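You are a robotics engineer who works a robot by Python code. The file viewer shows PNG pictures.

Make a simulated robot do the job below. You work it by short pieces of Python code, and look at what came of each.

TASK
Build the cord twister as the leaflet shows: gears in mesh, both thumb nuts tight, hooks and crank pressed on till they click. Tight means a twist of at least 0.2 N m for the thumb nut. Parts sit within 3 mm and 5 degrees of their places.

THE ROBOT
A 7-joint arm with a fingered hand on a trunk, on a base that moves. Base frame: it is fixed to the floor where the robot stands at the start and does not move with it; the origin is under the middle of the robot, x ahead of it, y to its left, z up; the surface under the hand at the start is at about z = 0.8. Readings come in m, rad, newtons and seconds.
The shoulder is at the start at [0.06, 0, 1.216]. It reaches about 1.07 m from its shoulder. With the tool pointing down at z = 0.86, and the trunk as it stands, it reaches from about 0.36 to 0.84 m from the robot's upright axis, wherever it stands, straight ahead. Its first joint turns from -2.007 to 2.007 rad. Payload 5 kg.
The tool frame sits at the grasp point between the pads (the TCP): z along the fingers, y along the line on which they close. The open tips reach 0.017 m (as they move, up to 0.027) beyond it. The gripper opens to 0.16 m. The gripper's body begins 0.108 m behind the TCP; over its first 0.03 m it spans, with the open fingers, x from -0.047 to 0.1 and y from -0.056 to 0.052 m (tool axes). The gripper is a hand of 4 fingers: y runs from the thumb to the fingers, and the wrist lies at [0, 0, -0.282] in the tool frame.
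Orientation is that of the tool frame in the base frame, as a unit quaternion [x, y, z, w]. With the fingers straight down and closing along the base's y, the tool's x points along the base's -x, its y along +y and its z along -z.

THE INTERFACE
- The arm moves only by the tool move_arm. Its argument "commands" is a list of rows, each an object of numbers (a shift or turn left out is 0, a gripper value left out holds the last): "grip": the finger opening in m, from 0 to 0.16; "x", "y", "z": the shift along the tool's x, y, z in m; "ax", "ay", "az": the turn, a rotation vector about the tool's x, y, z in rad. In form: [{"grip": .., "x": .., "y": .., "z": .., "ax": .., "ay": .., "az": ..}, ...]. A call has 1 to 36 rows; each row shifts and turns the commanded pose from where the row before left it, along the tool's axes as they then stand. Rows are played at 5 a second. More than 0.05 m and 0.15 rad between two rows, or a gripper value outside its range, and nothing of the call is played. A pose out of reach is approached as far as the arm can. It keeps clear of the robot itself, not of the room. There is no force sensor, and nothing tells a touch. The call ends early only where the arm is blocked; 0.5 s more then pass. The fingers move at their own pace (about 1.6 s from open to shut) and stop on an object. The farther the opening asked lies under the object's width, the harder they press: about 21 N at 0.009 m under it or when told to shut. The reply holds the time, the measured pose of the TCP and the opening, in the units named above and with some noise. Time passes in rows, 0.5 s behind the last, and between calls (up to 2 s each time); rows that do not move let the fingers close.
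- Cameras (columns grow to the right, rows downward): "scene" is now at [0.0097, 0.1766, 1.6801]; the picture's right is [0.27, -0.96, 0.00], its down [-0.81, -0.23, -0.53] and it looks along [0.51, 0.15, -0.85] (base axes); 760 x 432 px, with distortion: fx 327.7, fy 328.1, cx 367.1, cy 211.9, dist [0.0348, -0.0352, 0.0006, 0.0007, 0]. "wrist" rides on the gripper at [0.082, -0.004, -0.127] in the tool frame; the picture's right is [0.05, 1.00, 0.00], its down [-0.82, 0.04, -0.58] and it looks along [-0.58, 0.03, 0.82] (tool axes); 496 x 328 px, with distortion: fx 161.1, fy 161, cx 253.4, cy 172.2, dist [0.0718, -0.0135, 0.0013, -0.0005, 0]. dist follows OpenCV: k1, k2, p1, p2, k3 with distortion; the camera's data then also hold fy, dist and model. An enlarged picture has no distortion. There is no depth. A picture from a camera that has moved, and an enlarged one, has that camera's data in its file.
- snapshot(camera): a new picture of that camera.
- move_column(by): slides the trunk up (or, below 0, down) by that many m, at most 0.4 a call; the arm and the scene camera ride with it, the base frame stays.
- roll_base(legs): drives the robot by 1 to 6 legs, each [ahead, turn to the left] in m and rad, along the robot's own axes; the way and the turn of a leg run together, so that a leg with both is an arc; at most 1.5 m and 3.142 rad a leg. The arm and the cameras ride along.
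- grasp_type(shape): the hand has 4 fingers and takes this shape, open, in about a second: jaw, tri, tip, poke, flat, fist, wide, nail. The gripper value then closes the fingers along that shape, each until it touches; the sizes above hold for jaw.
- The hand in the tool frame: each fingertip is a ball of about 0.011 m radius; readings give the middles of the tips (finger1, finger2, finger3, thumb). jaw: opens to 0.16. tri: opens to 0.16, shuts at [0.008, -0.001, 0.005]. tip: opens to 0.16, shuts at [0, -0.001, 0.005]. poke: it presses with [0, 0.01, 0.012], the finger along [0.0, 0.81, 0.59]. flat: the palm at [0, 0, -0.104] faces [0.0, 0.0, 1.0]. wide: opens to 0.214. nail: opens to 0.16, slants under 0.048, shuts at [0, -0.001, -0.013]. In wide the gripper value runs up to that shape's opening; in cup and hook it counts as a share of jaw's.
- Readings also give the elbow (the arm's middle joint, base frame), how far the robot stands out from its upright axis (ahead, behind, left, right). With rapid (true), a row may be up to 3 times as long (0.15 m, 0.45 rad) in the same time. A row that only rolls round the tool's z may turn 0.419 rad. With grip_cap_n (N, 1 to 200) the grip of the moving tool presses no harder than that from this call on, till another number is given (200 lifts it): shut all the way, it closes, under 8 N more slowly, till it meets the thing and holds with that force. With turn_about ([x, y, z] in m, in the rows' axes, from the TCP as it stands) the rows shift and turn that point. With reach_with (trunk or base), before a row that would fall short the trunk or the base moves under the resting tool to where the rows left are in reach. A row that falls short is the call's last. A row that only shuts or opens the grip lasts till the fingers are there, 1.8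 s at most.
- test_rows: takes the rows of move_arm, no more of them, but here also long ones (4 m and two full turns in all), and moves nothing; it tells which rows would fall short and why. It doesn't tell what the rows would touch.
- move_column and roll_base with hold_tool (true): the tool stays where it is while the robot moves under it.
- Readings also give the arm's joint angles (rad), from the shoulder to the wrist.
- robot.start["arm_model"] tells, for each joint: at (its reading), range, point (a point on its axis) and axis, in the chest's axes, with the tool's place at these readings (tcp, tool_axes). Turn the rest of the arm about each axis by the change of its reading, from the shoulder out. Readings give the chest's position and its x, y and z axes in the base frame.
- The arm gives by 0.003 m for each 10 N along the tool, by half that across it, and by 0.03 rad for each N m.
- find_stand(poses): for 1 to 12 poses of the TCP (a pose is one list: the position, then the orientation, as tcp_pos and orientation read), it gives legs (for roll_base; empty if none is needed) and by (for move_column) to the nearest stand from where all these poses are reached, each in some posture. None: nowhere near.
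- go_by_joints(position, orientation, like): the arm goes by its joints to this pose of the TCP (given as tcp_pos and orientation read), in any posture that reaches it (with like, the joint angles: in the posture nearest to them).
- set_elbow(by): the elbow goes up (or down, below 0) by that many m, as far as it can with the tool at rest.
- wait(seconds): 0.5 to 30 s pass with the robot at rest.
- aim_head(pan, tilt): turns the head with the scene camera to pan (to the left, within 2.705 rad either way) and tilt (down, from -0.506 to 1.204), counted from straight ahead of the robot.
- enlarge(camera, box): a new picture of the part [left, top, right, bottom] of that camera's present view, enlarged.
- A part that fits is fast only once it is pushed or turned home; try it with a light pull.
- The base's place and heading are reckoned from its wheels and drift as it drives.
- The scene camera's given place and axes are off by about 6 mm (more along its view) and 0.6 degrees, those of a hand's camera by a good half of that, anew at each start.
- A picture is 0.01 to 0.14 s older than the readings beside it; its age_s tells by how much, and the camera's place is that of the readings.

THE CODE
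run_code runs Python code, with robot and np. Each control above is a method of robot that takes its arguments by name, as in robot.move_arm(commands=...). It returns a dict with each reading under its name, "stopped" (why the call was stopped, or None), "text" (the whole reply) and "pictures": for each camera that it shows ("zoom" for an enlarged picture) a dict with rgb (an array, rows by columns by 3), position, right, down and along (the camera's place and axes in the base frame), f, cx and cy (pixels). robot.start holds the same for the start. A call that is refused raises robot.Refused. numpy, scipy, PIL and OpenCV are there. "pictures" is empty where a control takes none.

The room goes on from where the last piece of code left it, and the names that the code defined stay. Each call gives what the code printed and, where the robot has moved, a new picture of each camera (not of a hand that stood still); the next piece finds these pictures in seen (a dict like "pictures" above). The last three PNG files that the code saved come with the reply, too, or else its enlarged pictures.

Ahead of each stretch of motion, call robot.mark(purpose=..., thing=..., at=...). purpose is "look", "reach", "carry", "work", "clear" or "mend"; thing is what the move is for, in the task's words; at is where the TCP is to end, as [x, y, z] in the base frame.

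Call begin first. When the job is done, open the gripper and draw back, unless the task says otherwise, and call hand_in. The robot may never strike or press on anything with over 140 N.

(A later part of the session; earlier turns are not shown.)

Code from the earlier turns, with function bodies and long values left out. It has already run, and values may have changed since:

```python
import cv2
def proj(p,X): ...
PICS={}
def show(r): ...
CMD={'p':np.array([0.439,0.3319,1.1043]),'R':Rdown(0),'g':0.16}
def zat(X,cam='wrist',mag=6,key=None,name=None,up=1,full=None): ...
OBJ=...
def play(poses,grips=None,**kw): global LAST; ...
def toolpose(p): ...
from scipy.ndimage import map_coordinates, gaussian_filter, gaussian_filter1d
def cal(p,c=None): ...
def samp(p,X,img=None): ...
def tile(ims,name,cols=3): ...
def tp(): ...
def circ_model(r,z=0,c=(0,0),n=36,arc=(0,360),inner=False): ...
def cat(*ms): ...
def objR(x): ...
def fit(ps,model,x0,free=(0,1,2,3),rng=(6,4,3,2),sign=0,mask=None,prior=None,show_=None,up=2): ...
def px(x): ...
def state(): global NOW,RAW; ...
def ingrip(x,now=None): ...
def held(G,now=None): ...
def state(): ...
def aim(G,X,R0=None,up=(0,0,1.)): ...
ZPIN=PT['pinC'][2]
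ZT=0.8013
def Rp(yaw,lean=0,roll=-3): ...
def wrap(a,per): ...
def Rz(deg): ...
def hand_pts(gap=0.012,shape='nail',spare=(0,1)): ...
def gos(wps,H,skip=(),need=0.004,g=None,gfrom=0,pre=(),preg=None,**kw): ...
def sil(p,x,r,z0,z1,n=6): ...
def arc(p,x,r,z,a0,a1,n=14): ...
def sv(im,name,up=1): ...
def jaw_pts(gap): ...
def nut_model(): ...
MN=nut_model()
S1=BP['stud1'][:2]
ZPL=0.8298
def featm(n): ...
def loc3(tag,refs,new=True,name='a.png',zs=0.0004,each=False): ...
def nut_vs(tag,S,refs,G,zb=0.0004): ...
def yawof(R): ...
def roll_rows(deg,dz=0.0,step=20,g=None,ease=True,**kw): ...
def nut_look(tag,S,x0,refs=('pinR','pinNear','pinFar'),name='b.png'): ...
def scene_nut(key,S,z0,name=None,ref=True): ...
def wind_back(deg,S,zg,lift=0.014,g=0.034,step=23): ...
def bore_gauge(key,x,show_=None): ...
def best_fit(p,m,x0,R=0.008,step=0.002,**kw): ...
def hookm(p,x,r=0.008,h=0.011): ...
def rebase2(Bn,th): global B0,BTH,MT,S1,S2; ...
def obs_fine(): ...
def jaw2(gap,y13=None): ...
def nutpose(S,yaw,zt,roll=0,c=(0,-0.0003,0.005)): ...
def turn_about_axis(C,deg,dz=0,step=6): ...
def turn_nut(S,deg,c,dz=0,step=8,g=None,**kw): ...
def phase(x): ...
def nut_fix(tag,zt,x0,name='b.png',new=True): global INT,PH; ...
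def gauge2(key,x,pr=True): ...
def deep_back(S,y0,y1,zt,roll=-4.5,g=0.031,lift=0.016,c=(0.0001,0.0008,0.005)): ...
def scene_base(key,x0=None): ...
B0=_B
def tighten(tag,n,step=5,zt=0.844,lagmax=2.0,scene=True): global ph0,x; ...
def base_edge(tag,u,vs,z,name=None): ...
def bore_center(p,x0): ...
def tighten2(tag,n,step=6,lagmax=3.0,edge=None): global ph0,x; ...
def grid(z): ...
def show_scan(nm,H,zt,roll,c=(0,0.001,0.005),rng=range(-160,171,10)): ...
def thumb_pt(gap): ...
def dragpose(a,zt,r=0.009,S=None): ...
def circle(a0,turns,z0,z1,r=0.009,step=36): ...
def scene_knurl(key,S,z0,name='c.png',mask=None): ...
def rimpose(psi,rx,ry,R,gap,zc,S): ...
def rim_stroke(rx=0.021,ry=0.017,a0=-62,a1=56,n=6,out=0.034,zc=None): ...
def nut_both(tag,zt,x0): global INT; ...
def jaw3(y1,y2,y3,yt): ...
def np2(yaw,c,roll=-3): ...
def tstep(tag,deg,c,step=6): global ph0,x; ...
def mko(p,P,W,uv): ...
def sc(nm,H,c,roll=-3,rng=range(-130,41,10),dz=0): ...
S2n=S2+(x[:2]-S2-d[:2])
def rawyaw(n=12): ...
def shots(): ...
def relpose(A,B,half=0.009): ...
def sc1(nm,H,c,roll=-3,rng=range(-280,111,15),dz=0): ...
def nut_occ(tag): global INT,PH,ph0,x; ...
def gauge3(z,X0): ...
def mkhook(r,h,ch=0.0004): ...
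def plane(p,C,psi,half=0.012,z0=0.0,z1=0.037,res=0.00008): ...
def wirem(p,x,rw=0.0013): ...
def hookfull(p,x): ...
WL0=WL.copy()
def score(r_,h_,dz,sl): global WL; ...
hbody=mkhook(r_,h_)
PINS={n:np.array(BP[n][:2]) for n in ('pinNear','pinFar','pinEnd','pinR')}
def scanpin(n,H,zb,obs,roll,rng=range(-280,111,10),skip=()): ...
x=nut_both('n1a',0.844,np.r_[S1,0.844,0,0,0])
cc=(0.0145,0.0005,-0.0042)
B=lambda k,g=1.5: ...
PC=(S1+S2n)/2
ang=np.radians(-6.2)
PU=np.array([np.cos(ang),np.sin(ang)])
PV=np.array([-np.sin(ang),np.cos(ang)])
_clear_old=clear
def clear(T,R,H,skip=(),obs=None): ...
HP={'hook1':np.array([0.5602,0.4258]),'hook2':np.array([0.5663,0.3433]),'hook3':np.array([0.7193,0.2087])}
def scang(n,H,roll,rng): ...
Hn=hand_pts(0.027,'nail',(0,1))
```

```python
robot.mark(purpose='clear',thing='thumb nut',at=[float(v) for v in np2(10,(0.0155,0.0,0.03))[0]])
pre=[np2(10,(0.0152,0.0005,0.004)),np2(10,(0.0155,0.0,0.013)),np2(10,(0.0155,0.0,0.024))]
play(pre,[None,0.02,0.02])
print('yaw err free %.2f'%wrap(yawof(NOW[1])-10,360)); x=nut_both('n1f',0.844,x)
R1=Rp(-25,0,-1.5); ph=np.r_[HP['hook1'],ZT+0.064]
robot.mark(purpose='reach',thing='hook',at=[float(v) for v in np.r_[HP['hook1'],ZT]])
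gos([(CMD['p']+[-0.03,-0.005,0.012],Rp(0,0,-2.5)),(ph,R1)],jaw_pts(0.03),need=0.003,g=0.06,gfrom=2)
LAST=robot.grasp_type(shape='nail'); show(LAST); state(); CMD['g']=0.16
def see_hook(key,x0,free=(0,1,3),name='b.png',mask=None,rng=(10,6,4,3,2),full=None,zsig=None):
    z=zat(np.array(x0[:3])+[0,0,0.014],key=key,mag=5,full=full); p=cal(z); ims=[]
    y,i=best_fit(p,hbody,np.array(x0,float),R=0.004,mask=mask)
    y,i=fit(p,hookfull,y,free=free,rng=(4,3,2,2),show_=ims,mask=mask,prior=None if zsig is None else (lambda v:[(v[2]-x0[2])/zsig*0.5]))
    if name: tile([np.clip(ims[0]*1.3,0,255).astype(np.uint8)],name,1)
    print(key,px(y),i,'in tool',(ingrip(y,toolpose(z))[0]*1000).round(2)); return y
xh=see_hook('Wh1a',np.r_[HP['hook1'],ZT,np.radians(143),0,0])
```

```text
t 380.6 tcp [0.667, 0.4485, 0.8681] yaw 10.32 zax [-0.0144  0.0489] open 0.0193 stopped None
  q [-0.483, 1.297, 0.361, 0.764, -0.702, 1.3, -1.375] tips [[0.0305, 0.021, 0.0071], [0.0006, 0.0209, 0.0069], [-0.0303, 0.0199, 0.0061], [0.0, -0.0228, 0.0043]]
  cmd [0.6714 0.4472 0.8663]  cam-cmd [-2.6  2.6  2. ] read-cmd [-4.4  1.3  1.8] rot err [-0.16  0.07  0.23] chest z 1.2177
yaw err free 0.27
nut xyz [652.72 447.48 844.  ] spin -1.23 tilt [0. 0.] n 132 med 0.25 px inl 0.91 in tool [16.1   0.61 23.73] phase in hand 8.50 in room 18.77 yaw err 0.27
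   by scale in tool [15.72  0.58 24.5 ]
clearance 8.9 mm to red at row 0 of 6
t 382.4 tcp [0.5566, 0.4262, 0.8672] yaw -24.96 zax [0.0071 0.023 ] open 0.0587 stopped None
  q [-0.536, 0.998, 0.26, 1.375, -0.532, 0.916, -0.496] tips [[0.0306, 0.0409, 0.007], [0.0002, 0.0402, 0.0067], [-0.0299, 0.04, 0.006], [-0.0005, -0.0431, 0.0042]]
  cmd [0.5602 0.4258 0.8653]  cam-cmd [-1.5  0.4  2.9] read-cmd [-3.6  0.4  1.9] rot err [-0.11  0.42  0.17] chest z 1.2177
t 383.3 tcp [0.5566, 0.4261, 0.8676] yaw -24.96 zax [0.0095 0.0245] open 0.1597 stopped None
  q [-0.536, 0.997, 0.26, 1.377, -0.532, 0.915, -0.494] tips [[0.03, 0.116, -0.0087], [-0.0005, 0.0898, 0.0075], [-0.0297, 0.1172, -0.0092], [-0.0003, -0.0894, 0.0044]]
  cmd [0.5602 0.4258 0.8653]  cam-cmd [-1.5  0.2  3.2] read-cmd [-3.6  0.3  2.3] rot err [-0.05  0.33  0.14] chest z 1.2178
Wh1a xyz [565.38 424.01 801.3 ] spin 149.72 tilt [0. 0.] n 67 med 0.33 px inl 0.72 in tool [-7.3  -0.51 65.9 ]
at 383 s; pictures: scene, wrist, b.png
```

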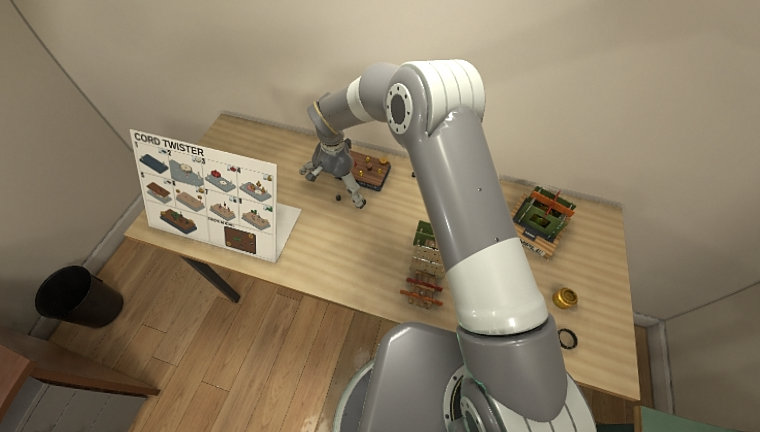

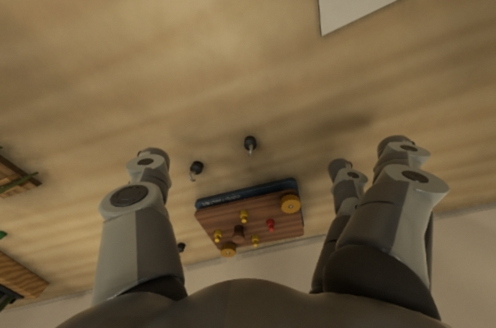

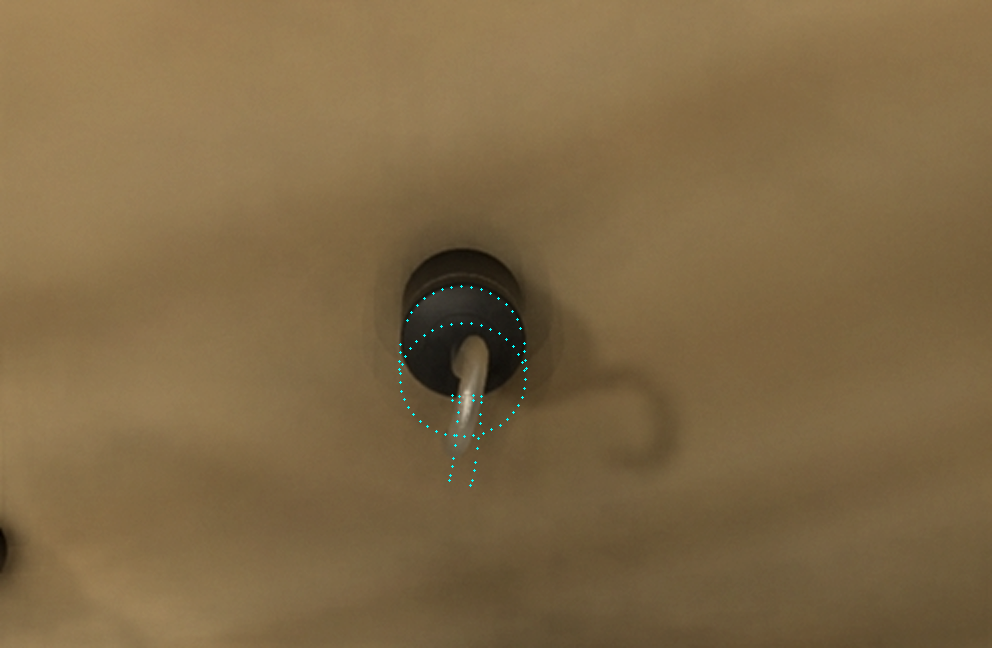

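```python
def hook_init(p,x0,R=0.007,step=0.0005,axes=None):
    g=cv2.GaussianBlur(p['rgb'].astype(np.float32).mean(2),(0,0),1.0); g=np.log(g+8); x0=np.array(x0,float)
    P=np.vstack([circ_model(0.0082,0.0,n=48)[0],circ_model(0.0082,0.0114,n=48)[0]])@objR(x0).T+x0[:3]
    uv=proj(p,P).astype(np.float32); hull=cv2.convexHull(uv)[:,0]; c=hull.mean(0)
    s=np.r_[0,np.cumsum(np.linalg.norm(np.diff(np.vstack([hull,hull[:1]]),axis=0),axis=1))]; tt=np.linspace(0,s[-1],80,endpoint=False); hh=np.vstack([hull,hull[:1]])
    E=np.stack([np.interp(tt,s,hh[:,0]),np.interp(tt,s,hh[:,1])],1); n=(E-c)/np.linalg.norm(E-c,axis=1)[:,None]; u0=proj(p,x0[:3])[0]; best=None
    for dx in np.arange(-R,R+1e-9,step):
        for dy in np.arange(-R,R+1e-9,step):
            d=proj(p,x0[:3]+[dx,dy,0])[0]-u0; a=E+d+n*2.5; b=E+d-n*2.5
            sc_=np.mean(np.clip(map_coordinates(g,[a[:,1],a[:,0]],order=1,mode='nearest')-map_coordinates(g,[b[:,1],b[:,0]],order=1,mode='nearest'),-0.5,0.7))
            if best is None or sc_>best[0]: best=(sc_,dx,dy)
    y=x0.copy(); y[:2]+=best[1:]; return y
def see_hook(key,x0,free=(0,1,3),name='b.png',mask=None,full=None,zsig=None,new=True,R=0.007):
    z=zat(np.array(x0[:3])+[0,0,0.014],key=key,mag=5,full=full) if new else PICS[key]; p=cal(z); ims=[]
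    y=hook_init(p,x0,R=R); y,i=fit(p,hbody,y,free=(0,1),rng=(3,2),mask=mask); best=None
    for ds in (-12,-6,0,6,12):
        w=y.copy(); w[3]+=np.radians(ds); w,i=fit(p,wirem,w,free=(3,),rng=(4,2),mask=mask); s_=float(i.split()[-1])*int(i.split()[1])
        if best is None or s_>best[0]: best=(s_,w)
    y,i=fit(p,hookfull,best[1],free=free,rng=(3,2,2),show_=ims,mask=mask,prior=None if zsig is None else (lambda v:[(v[2]-x0[2])/zsig*0.5]))
    if name: tile([np.clip(ims[0]*1.3,0,255).astype(np.uint8)],name,1)
    print(key,px(y),i,'in tool',(ingrip(y,toolpose(z))[0]*1000).round(2)); return y
xh=see_hook('Wh1a',np.r_[HP['hook1'],ZT,np.radians(143),0,0],new=False)
```

```text
Wh1a xyz [560.5  426.07 801.3 ] spin 143.39 tilt [0. 0.] n 82 med 0.48 px inl 0.65 in tool [-2.01 -0.7  65.91]
at 383 s; pictures: b.png
```

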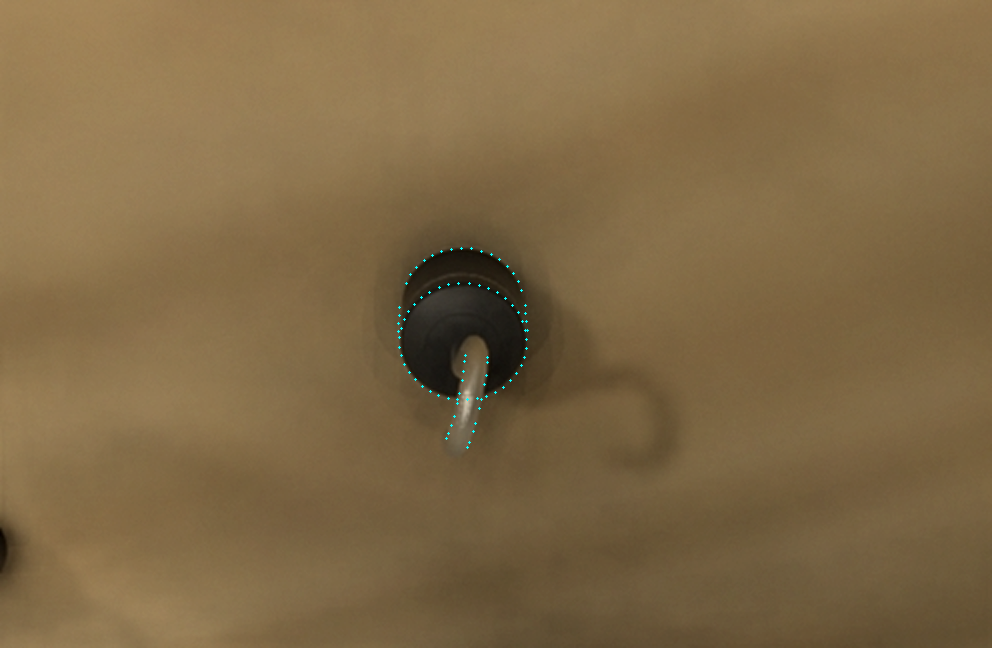

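```python
hbody=mkhook(0.00805,0.0112); WL=WL0.copy(); WL[1:,2]+=0.0002
def tool_at(X,R,c):
    """command that puts room point X at tool point c, with the present arm offset"""
    return np.array(X)-R@np.array(c)+(CMD['p']-NOW[0])
R1=Rp(-25,0,-1.5); pg=tool_at(xh[:3],R1,(0,-0.0011,0.010))
p0=CMD['p'].copy()
ps=[(np.r_[pg[:2],p0[2]+(pg[2]-p0[2])*f],R1) for f in (0.06,0.17,0.32,0.5,0.68,0.84,0.95,1.0)]
play(ps,[0.027]*8,grip_cap_n=200)
xh=see_hook('Wh1b',xh,R=0.003)
```

```text
t 385.4 tcp [0.5588, 0.4277, 0.8139] yaw -24.96 zax [0.0026 0.0117] open 0.046 stopped None
  q [-0.555, 1.108, 0.241, 1.312, -0.536, 0.871, -0.473] tips [[0.0305, 0.1253, -0.0158], [-0.0004, 0.026, -0.0119], [-0.03, 0.1226, -0.0132], [0.0, -0.047, -0.0006]]
  cmd [0.5626 0.4266 0.8094]  cam-cmd [-2.8  0.8  3.3] read-cmd [-3.8  1.1  4.5] rot err [-0.65  0.42  0.09] chest z 1.2177
Wh1b xyz [560.57 425.52 801.3 ] spin 142.69 tilt [0. 0.] n 77 med 0.55 px inl 0.62 in tool [-1.   -1.67 10.82]
at 386 s; pictures: scene, wrist, b.png
```

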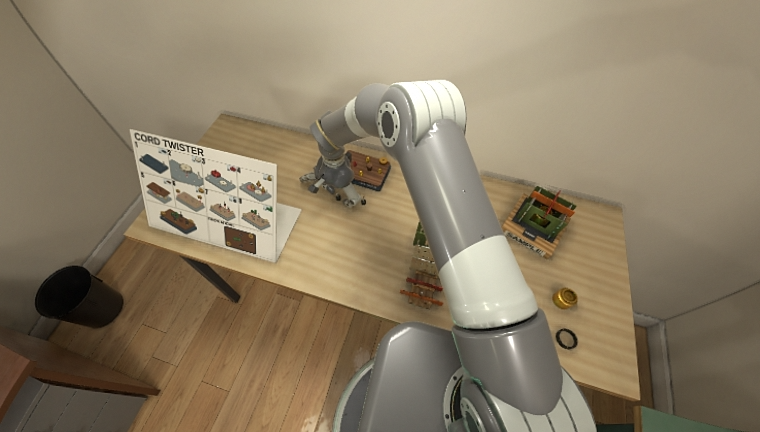

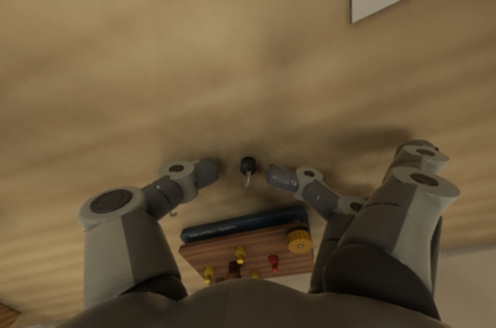

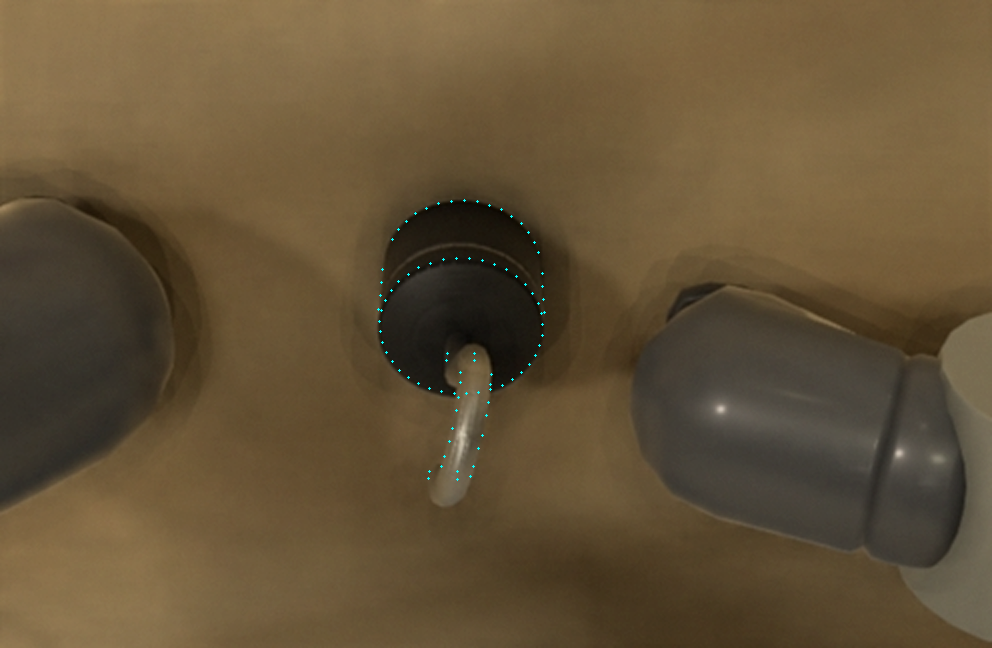

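```python
p1=CMD['p']+[0,0,0.005]
robot.mark(purpose='mend',thing='hook',at=[float(v) for v in p1])
play([(p1,R1)]*2,[0.027]*2)
xh=see_hook('Wh1c',xh,R=0.003,free=(0,1,2,3),zsig=0.002)
```

```text
t 386.4 tcp [0.5587, 0.4271, 0.8169] yaw -24.96 zax [0.0087 0.0206] open 0.0279 stopped None
  q [-0.548, 1.094, 0.246, 1.333, -0.531, 0.85, -0.468] tips [[0.0305, 0.1253, -0.0158], [0.0002, 0.0239, -0.0122], [-0.0299, 0.1222, -0.0128], [0.0, -0.0268, -0.0141]]
  cmd [0.5626 0.4266 0.8144]  cam-cmd [-2.9  1.2  2. ] read-cmd [-3.9  0.5  2.5] rot err [-0.1   0.3   0.07] chest z 1.2177
Wh1c xyz [560.08 425.97 801.68] spin 142.82 tilt [0. 0.] n 83 med 0.24 px inl 0.72 in tool [-0.41 -1.53 14.28]
at 386 s; pictures: scene, wrist, b.png
```

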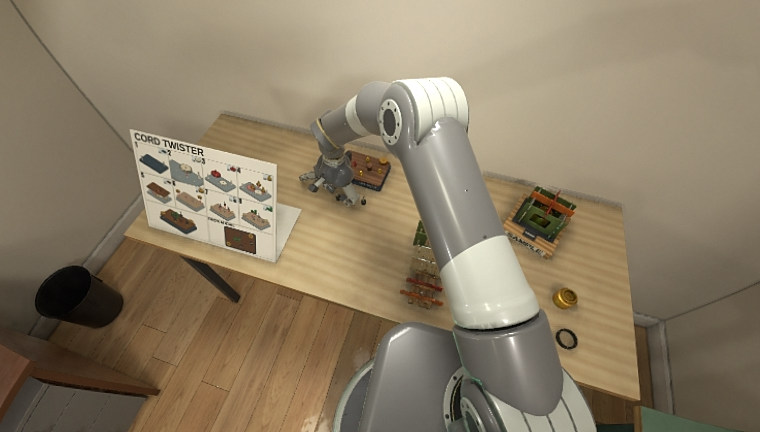

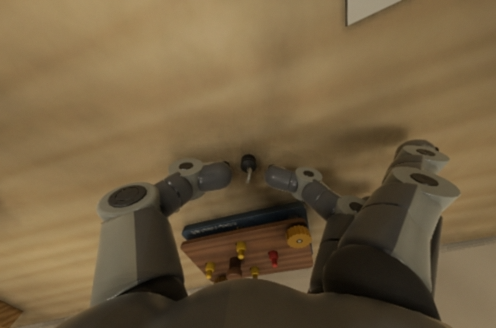

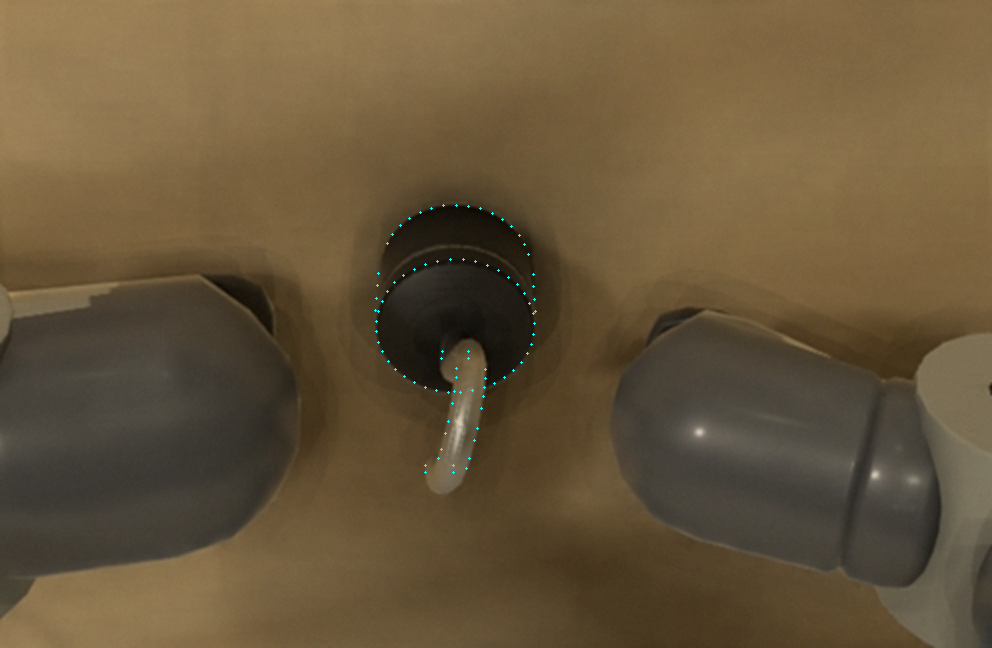

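```python
pg=tool_at(np.r_[xh[:2],ZT],R1,(0,-0.0012,-0.0013)); p0=CMD['p'].copy()
ps=[(p0+(pg-p0)*f,R1) for f in (0.45,0.85,1.0,1.0)]
play(ps+[(pg,R1)]*2,[0.027]*4+[0.0]*2,grip_cap_n=3)
def mgrey(p,P,W,uv):
    """drop model points that the fingers may hide"""
    t,R=toolpose(p); tips=np.array(LAST['fingertips'])[[1,3]]; o=R.T@(np.array(p['position'])-t); Q=(W-t)@R; ok=np.ones(len(W),bool)
    for tp,r_,sg in ((tips[0],0.0112,1),(tips[1],0.0128,-1)):
        for k in (0,0.008,0.016):
            c_=tp+[0,sg*k,-0.3*k]; d=Q-o; L=np.linalg.norm(d,axis=1); d/=L[:,None]; s=((c_-o)@d.T); dist=np.linalg.norm(o+d*s[:,None]-c_,axis=1)
            ok&=~((dist<r_)&(s-np.sqrt(np.maximum(r_**2-dist**2,0))<L+0.001))
    return ok
xh=see_hook('Wh1d',xh,R=0.003,free=(0,1,2,3,4,5),zsig=0.0005,mask=mgrey)
```

```text
t 389.0 tcp [0.5593, 0.427, 0.8013] yaw -24.96 zax [0.0087 0.0206] open 0.0107 stopped None
  q [-0.55, 1.126, 0.241, 1.316, -0.531, 0.833, -0.464] tips [[0.0302, 0.1139, -0.0051], [0.0005, 0.0155, -0.0111], [-0.03, 0.1159, -0.0082], [0.0001, -0.02, -0.0145]]
  cmd [0.563  0.4265 0.7984]  cam-cmd [-2.2  0.8  3. ] read-cmd [-3.7  0.5  2.9] rot err [-0.04  0.36  0.18] chest z 1.2178
Wh1d xyz [559.38 425.8  801.67] spin 135.00 tilt [1.21 2.45] n 47 med 0.49 px inl 0.66 in tool [ 0.92 -1.68 -1.21]
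at 389 s; pictures: scene, wrist, b.png
```

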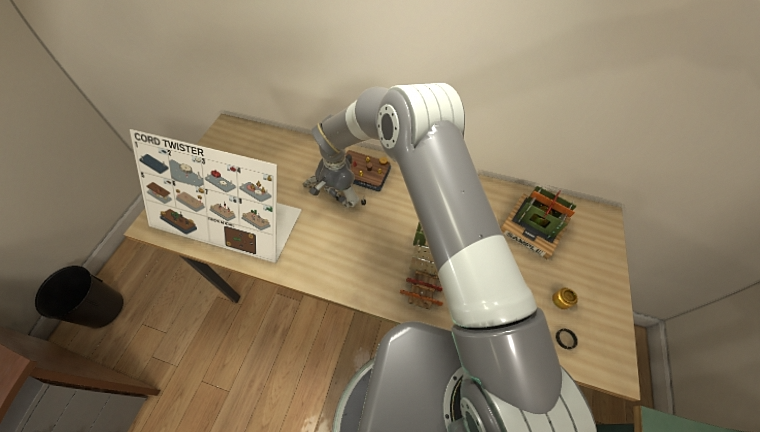

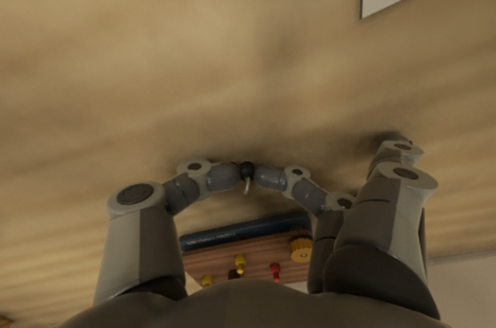

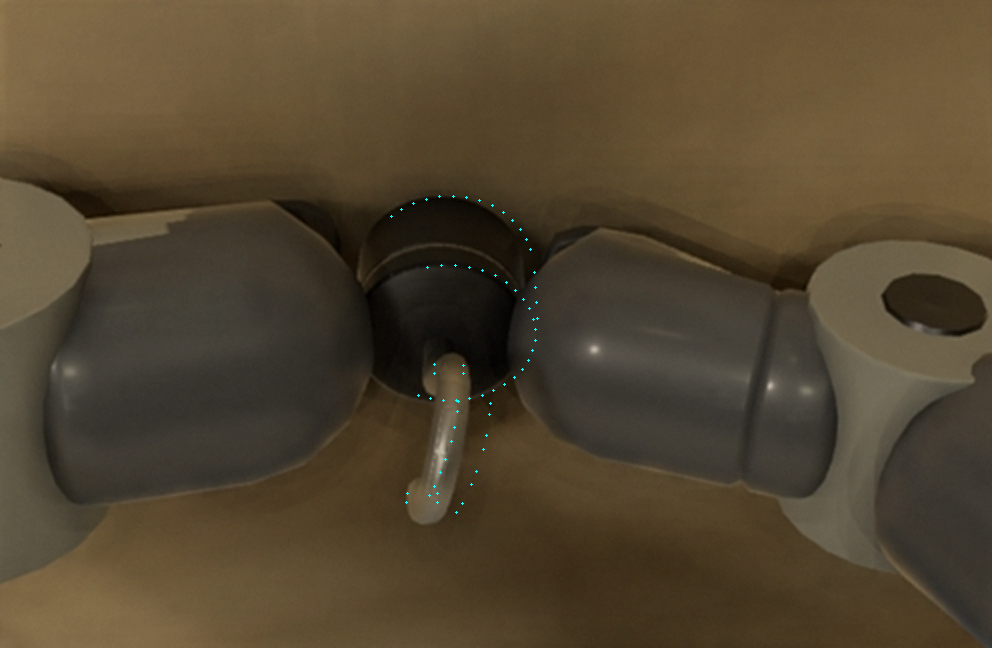

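```python
def mheld(yc):
    def m(p,P,W,uv):
        t,R=toolpose(p); Q=(W-t)@R; return (np.abs(Q[:,1]-yc)<0.0062)|(P[:,2]>0.014)
    return m
def see_held(key,G,name='b.png',zsig=0.0007,free=(0,1,2,3,4,5),new=True,full=None):
    x0=held(G) if new else held(G,toolpose(PICS[key])); z=zat(x0[:3]+[0,0,0.014],key=key,mag=6,full=full) if new else PICS[key]; p=cal(z); best=None; t,R=toolpose(z)
    pr=lambda v:[(v[2]-x0[2])/zsig*0.5,v[4]/0.1,v[5]/0.1]
    for dx in (-0.001,0,0.001):
        for dy in (-0.001,0,0.001):
            y=x0.copy(); y[:3]+=R@[dx,dy,0]; mk=mheld(G[0][1]+dy)
            y,i=fit(p,hookfull,y,free=(0,1),rng=(5,3),mask=mk); y,i=fit(p,hookfull,y,free=free,rng=(5,3,2),mask=mk,prior=pr); s_=float(i.split()[-1])*int(i.split()[1])
            if best is None or s_>best[0]: best=(s_,y)
    ims=[]; y,i=fit(p,hookfull,best[1],free=free,rng=(2,),mask=mheld(ingrip(best[1],(t,R))[0][1]),prior=pr,show_=ims)
    if name: tile([np.clip(ims[0]*1.6,0,255).astype(np.uint8)],name,1)
    print(key,px(y),i,'in tool',(ingrip(y,(t,R))[0]*1000).round(2)); return y
x0=np.r_[0.5601,0.4257,ZT,np.radians(143),0,0]; G=ingrip(x0)
xh=see_held('Wh1d',G,new=False,name='a.png'); G=ingrip(xh)
pN=np.r_[PINS['pinNear'],0.838]
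robot.mark(purpose='carry',thing='hook',at=[float(v) for v in pN])
p0=CMD['p'].copy(); play([(p0+[0,0,d],R1) for d in (0.004,0.012,0.022)])
xh=see_held('Wh1e',G); G=ingrip(xh)
```

```text
Wh1d xyz [559.09 424.81 801.52] spin 144.18 tilt [1.06 2.45] n 57 med 0.34 px inl 0.75 in tool [ 0.78 -2.71 -1.09]
t 390.1 tcp [0.5593, 0.4268, 0.8232] yaw -24.96 zax [0.0091 0.0226] open 0.0107 stopped None
  q [-0.546, 1.082, 0.246, 1.339, -0.529, 0.857, -0.473] tips [[0.0298, 0.1132, -0.005], [0.0005, 0.0155, -0.0111], [-0.0303, 0.1103, -0.0037], [0.0001, -0.02, -0.0145]]
  cmd [0.563  0.4265 0.8204]  cam-cmd [-3.9  0.4  1.7] read-cmd [-3.7  0.3  2.8] rot err [-0.02  0.15  0.06] chest z 1.2177
Wh1e xyz [558.08 424.82 823.99] spin 144.65 tilt [ 0.27 -0.22] n 54 med 0.27 px inl 0.85 in tool [ 1.24 -2.65 -2.06]
at 390 s; pictures: scene, wrist, a.png, b.png
```

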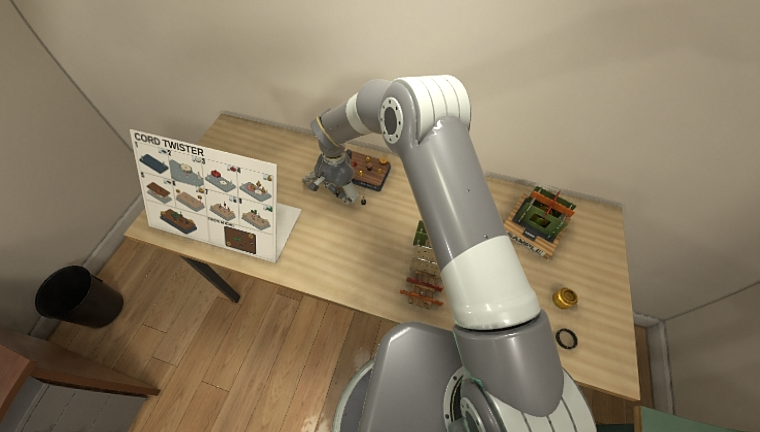

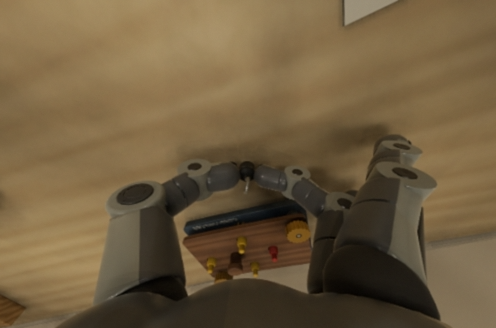

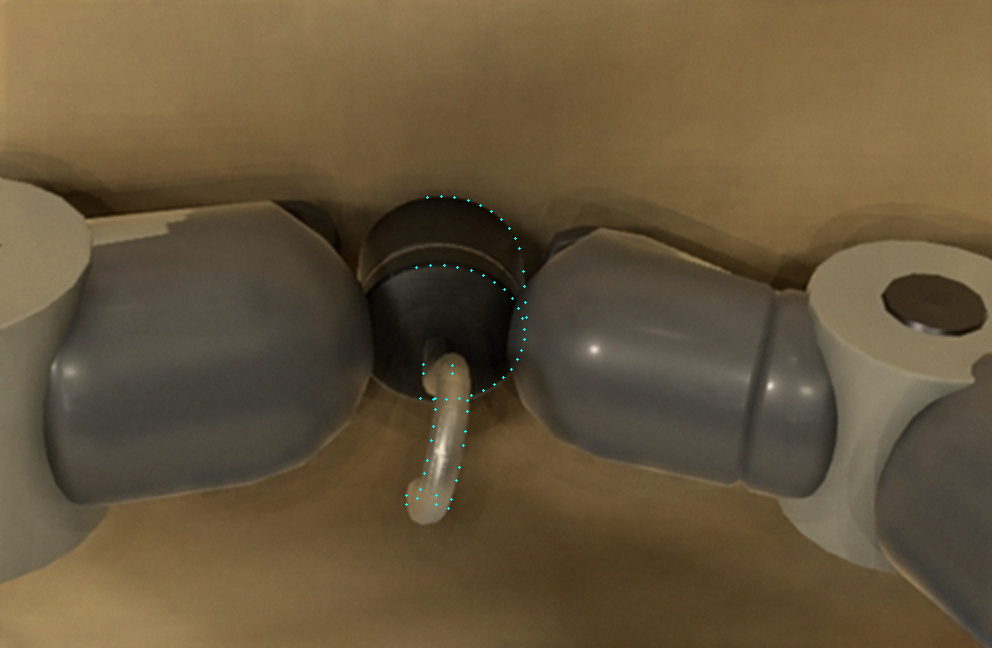

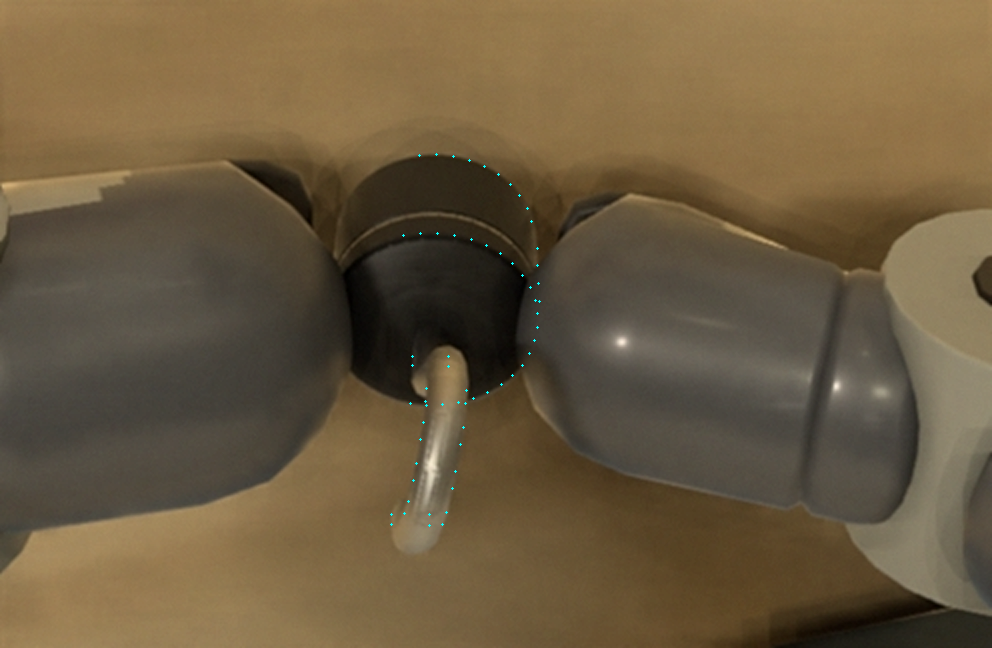

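```python
def mheld(yc):
    def m(p,P,W,uv):
        t,R=p['tool']; Q=(W-t)@R; return (np.abs(Q[:,1]-yc)<0.0066)|(P[:,2]>0.014)
    return m
print(PICS['Wh1e']['tool'][0],toolpose(PICS['Wh1e'])[0])
xa=see_held('Wh1d',ingrip(x0,toolpose(PICS['Wh1d'])),new=False,name=None,free=(0,1,3)); Ga=ingrip(xa,toolpose(PICS['Wh1d']))
xh=see_held('Wh1e',Ga,new=False,name='a.png',zsig=0.0003); G=ingrip(xh)
R0=Rp(-25,0,-1.5)
pa,Ra=aim(G,np.r_[PINS['pinNear'],0.8495],R0); print(pa,yawof(Ra),Ra.T@[0,0,1])
Hh=np.vstack([hand_pts(0.013,'nail',(0,1)),[[0,-0.002,-0.009,0.008]]])
gos([(CMD['p']+[0.004,-0.002,0.03],R1),(pa+[-0.004,0.002,0.014],Ra),(pa,Ra)],Hh,skip=('hook1','pinNear'),need=0.002,blend=0.02)
full=robot.snapshot(camera='wrist')['pictures']['wrist']
xh=see_held('Wh1f',G,full=full,zsig=0.0003); G=ingrip(xh)
```

```text
[0.5603 0.4267 0.822 ] [0.5603 0.4267 0.822 ]
Wh1d xyz [559.49 424.77 801.3 ] spin 143.76 tilt [-0. -0.] n 50 med 0.19 px inl 0.86 in tool [ 0.4  -2.57 -0.87]
Wh1e xyz [558.46 424.83 823.48] spin 144.50 tilt [ 0.66 -0.26] n 54 med 0.17 px inl 0.91 in tool [ 0.91 -2.49 -1.55]
[0.6587 0.3792 0.8464] -25.000597479461515 [ 0.0005  0.0126 -0.9999]
clearance 9.7 mm to red at row 4 of 5
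t 391.6 tcp [0.6561, 0.3802, 0.8489] yaw -24.85 zax [0.0011 0.0141] open 0.0107 stopped None
  q [-0.428, 1.161, 0.264, 1.082, -0.581, 1.082, -0.717] tips [[0.0298, 0.1132, -0.005], [0.0005, 0.0155, -0.0111], [-0.0303, 0.1103, -0.0037], [0.0001, -0.02, -0.0145]]
  cmd [0.6587 0.3792 0.8464]  cam-cmd [-3.3  0.3  1.8] read-cmd [-2.6  1.   2.5] rot err [0.06 0.26 0.14] chest z 1.2152
Wh1f xyz [653.75 378.31 851.16] spin 145.13 tilt [1.28 1.86] n 61 med 0.24 px inl 0.77 in tool [ 2.03 -2.39 -3.23]
at 392 s; pictures: scene, wrist, a.png, b.png
```

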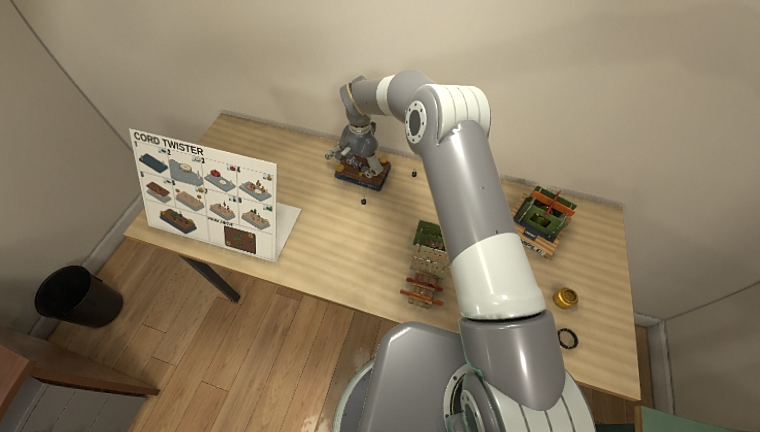

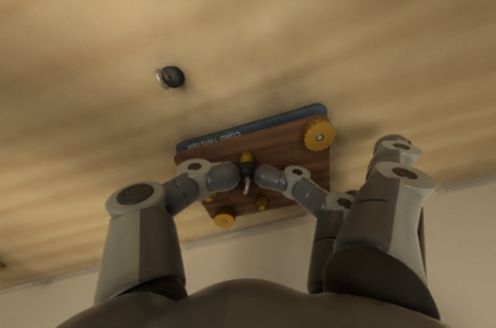

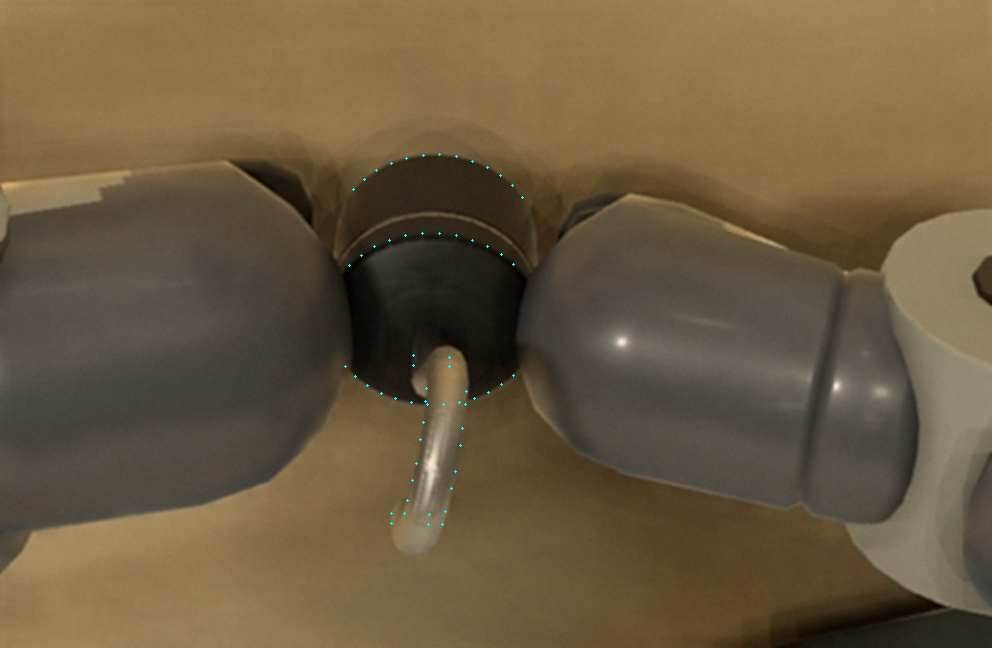

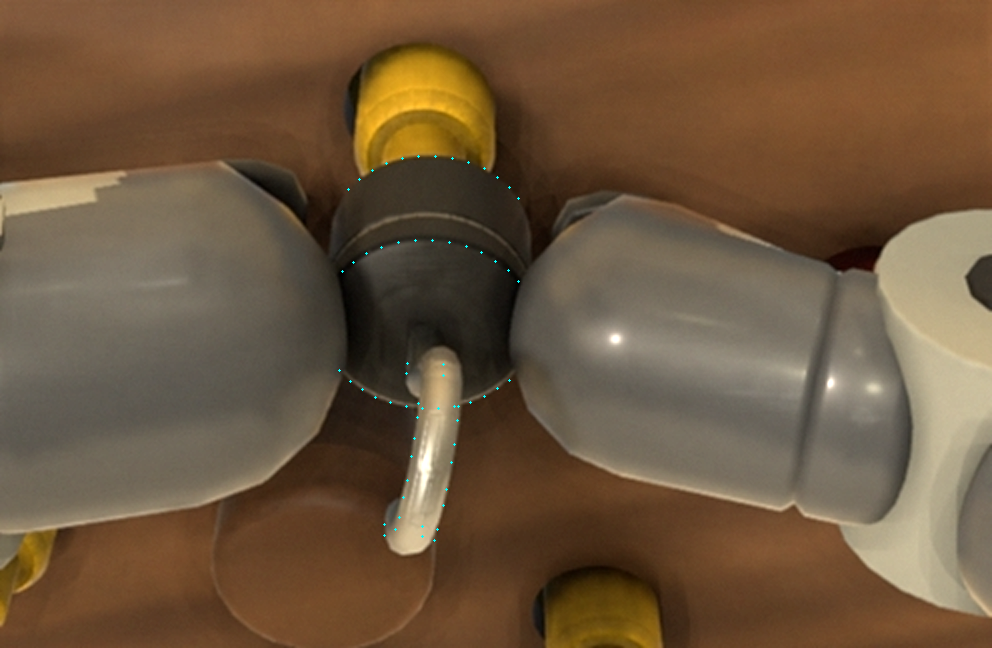

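```python
G=Ga
def shaftm(p,x):
    return cat(sil(p,x,0.006,-0.0065,-0.0015,5),sil(p,x,0.0035,0.001,0.003,3),arc(p,x,0.0035,0.0,-60,60,8),arc(p,x,0.006,-0.001,-60,60,10),arc(p,x,0.005,0.0,-60,60,10))
# check the shaft's profile on an old clean picture
for k,n in (('Wn2r0_pinFar','pinFar'),('Wn2r0_pinEnd','pinEnd')):
    p=cal(PICS[k]); y,i=fit(p,featm(n),np.r_[B0,ZPIN-0.001,0],free=(0,1),rng=(6,4,3,2)); C=np.r_[PINS[n]+y[:2]-B0,0.837]
    y2,i=fit(p,circ_model(0.0027,0.008,n=24),np.r_[C,0,0,0],free=(0,1),rng=(3,2)); print(i,(y2[:2]-C[:2])*1000)
    e=np.array(p['position'])[:2]-C[:2]; e/=np.linalg.norm(e); s=np.arange(-0.008,0.016,0.00005)
    X=np.c_[C[0]+e[0]*s,C[1]+e[1]*s,np.full_like(s,C[2])]; I=samp(p,X[None])[0].astype(float).mean(1); d=gaussian_filter1d(I,2,order=1)
    pk=[j for j in range(1,len(s)-1) if abs(d[j])>abs(d[j-1]) and abs(d[j])>=abs(d[j+1]) and abs(d[j])>0.35]
    v=C-np.array(p['position']); print(k,'tan %.3f'%(np.hypot(*v[:2])/-v[2]),[(round(s[j]*1000,2),round(d[j],1)) for j in pk])
def locnuts(tag,full,which=(1,2),name=None):
    ps=[];ms={};ims=[]
    for j,S,phs in ((1,S1,18.7),(2,S2n,19.3)):
        if j not in which: continue
        z=zat(np.r_[S,0.844],key='W%s_n%d'%(tag,j),full=full)
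        if z is None: continue
        p=cal(z)
        try:
            xb=bore_center(p,np.r_[S,0.844]); xb[3]=np.radians(phs); y,i=fit(p,MN,xb,free=(0,1,3),rng=(4,3,2),mask=mko); y2,i2=fit(p,MN,y,free=(0,1,2,3),rng=(2,2),mask=mko,show_=ims,up=1)
            print('nut',j,'shift',((y[:2]-S)*1000).round(2),'phase %.1f'%(np.degrees(y[3])%20),i,'| free z',((y2[:3]-np.r_[S,0.844])*1000).round(2))
        except Exception as e: print(j,e); continue
        ps.append(p); M=(MN[0]@Rz(np.degrees(y[3])).T+np.r_[S-B0,0],MN[1]@Rz(np.degrees(y[3])).T); ms[id(p)]=M; d0=y[:2]-S
    y,i=fit(ps,lambda p,x:ms[id(p)],np.r_[B0+d0,0.844,0],free=(0,1,2),rng=(6,4,3,2),mask=mko,prior=lambda x:[(x[2]-0.844)/0.0007*0.5])
    d=y[:3]-np.r_[B0,0.844]; print('base shift',(d*1000).round(2),i)
    if name: tile(ims,name,2)
    return d
d=locnuts('h1f',full,name='c.png')
p=cal(PICS['Wh1f']); ims=[]; y,i=fit(p,shaftm,np.r_[PINS['pinNear']+d[:2],0.838+d[2],0,0,0],free=(0,1),rng=(6,4,3,2),show_=ims); tile(ims,'a.png',1)
print('shaft',px(y),i,'rel. to nominal',((y[:2]-PINS['pinNear']-d[:2])*1000).round(2)); print('held',px(held(G)))
```

```text
n 22 med 0.71 px inl 0.64 [0.3934 0.1572]
Wn2r0_pinFar tan 0.369 [(np.float64(-6.45), np.float64(4.3)), (np.float64(-5.9), np.float64(1.4)), (np.float64(-5.25), np.float64(1.2)), (np.float64(-1.1), np.float64(1.0)), (np.float64(0.2), np.float64(-0.6)), (np.float64(0.95), np.float64(-2.6)), (np.float64(1.6), np.float64(-0.4)), (np.float64(2.6), np.float64(-0.5)), (np.float64(2.95), np.float64(-0.7)), (np.float64(3.45), np.float64(2.2)), (np.float64(4.1), np.float64(0.8)), (np.float64(4.8), np.float64(1.0)), (np.float64(5.35), np.float64(-0.9)), (np.float64(5.9), np.float64(-0.7)), (np.float64(6.15), np.float64(-0.8)), (np.float64(6.45), np.float64(0.4)), (np.float64(6.7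), np.float64(-0.6)), (np.float64(8.1), np.float64(-1.9)), (np.float64(9.35), np.float64(2.2))]
n 21 med 0.75 px inl 0.52 [0.3355 0.2593]
Wn2r0_pinEnd tan 0.379 [(np.float64(-7.6), np.float64(0.4)), (np.float64(-6.55), np.float64(3.9)), (np.float64(-6.0), np.float64(1.5)), (np.float64(-5.4), np.float64(1.3)), (np.float64(-1.4), np.float64(0.6)), (np.float64(-0.9), np.float64(-1.5)), (np.float64(-0.4), np.float64(-1.1)), (np.float64(0.3), np.float64(-1.2)), (np.float64(0.8), np.float64(-4.6)), (np.float64(2.45), np.float64(-0.5)), (np.float64(3.0), np.float64(-0.6)), (np.float64(3.4), np.float64(7.8)), (np.float64(4.0), np.float64(0.7)), (np.float64(4.85), np.float64(-1.4)), (np.float64(5.45), np.float64(-1.2)), (np.float64(5.9), np.float64(-1.0)), (np.float64(6.35), np.float64(1.0)), (np.float64(6.65), np.float64(-0.8)), (np.float64(7.15), np.float64(-0.7)), (np.float64(8.25), np.float64(-1.8)), (np.float64(8.7), np.float64(4.8))]
nut 1 shift [-0.65 -0.35] phase 18.8 n 137 med 0.28 px inl 0.94 | free z [-0.28 -0.2  -0.63]
nut 2 shift [ 0.06 -0.14] phase 19.4 n 137 med 0.15 px inl 0.96 | free z [ 0.63 -0.52 -0.54]
base shift [-0.15 -0.03  0.17] n 189 med 0.26 px inl 0.77
shaft xyz [653.99 377.21 838.17] spin 0.00 tilt [0. 0.] n 37 med 0.44 px inl 0.73 rel. to nominal [ 0.02 -0.28]
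held xyz [655.15 377.48 848.78] spin 143.79 tilt [-0.55  0.34]
at 392 s; pictures: c.png, a.png
```

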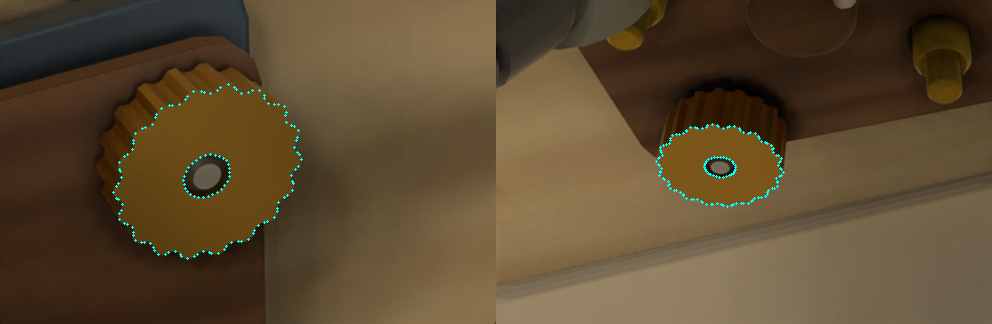

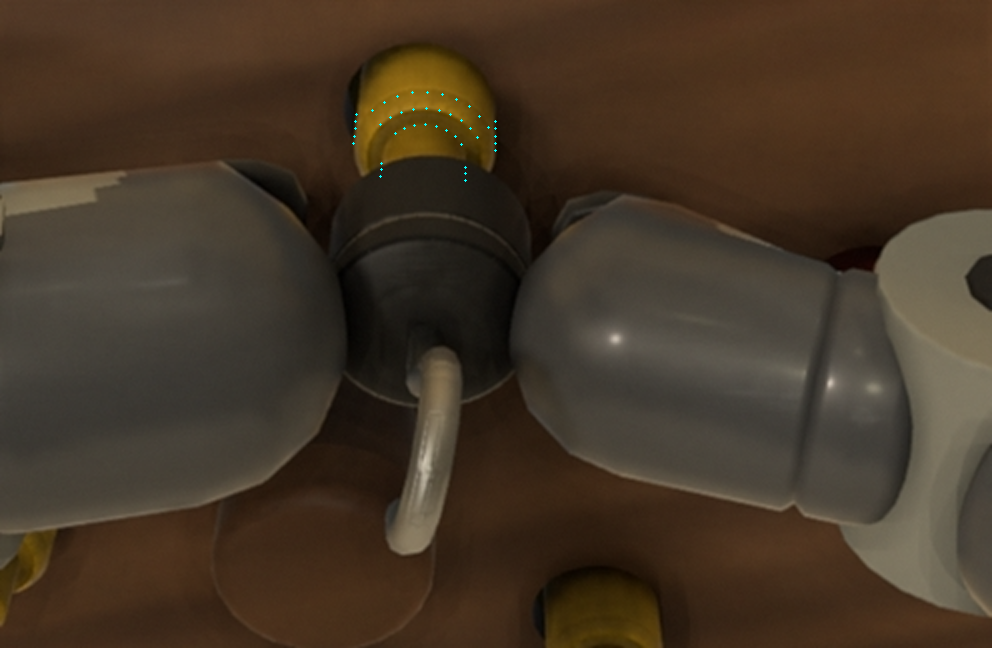

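```python
SH=y[:3].copy()
p0=CMD['p'].copy(); R0=CMD['R']; dxy=np.array([-0.0008,-0.0004,0])
play([(p0+dxy+[0,0,-dz],R0) for dz in (0.0012,0.0035,0.006,0.0085)])
full=robot.snapshot(camera='wrist')['pictures']['wrist']
xh=see_held('Wh1g',G,full=full,zsig=0.0003,free=(0,1,3,4,5))
d=locnuts('h1g',full)
```

```text
t 392.7 tcp [0.6558, 0.3804, 0.8407] yaw -24.96 zax [0.0026 0.0117] open 0.0107 stopped None
  q [-0.429, 1.173, 0.262, 1.08, -0.581, 1.068, -0.71] tips [[0.0298, 0.1132, -0.005], [0.0005, 0.0155, -0.0111], [-0.0303, 0.1103, -0.0037], [0.0001, -0.02, -0.0145]]
  cmd [0.6579 0.3788 0.8379]  cam-cmd [-0.9  1.1  4. ] read-cmd [-2.1  1.6  2.8] rot err [0.   0.04 0.07] chest z 1.2152
Wh1g xyz [654.71 377.85 841.14] spin 144.86 tilt [1.66 4.25] n 58 med 0.38 px inl 0.67 in tool [ 1.12 -2.6  -0.88]
nut 1 shift [ 0.03 -0.67] phase 18.8 n 135 med 0.37 px inl 0.81 | free z [ 0.69 -0.4  -1.03]
nut 2 shift [ 0.42 -0.24] phase 19.4 n 138 med 0.25 px inl 0.96 | free z [ 1.39 -0.89 -0.86]
base shift [ 0.3  -0.57 -0.33] n 269 med 0.55 px inl 0.62
at 393 s; pictures: scene, wrist, b.png
```

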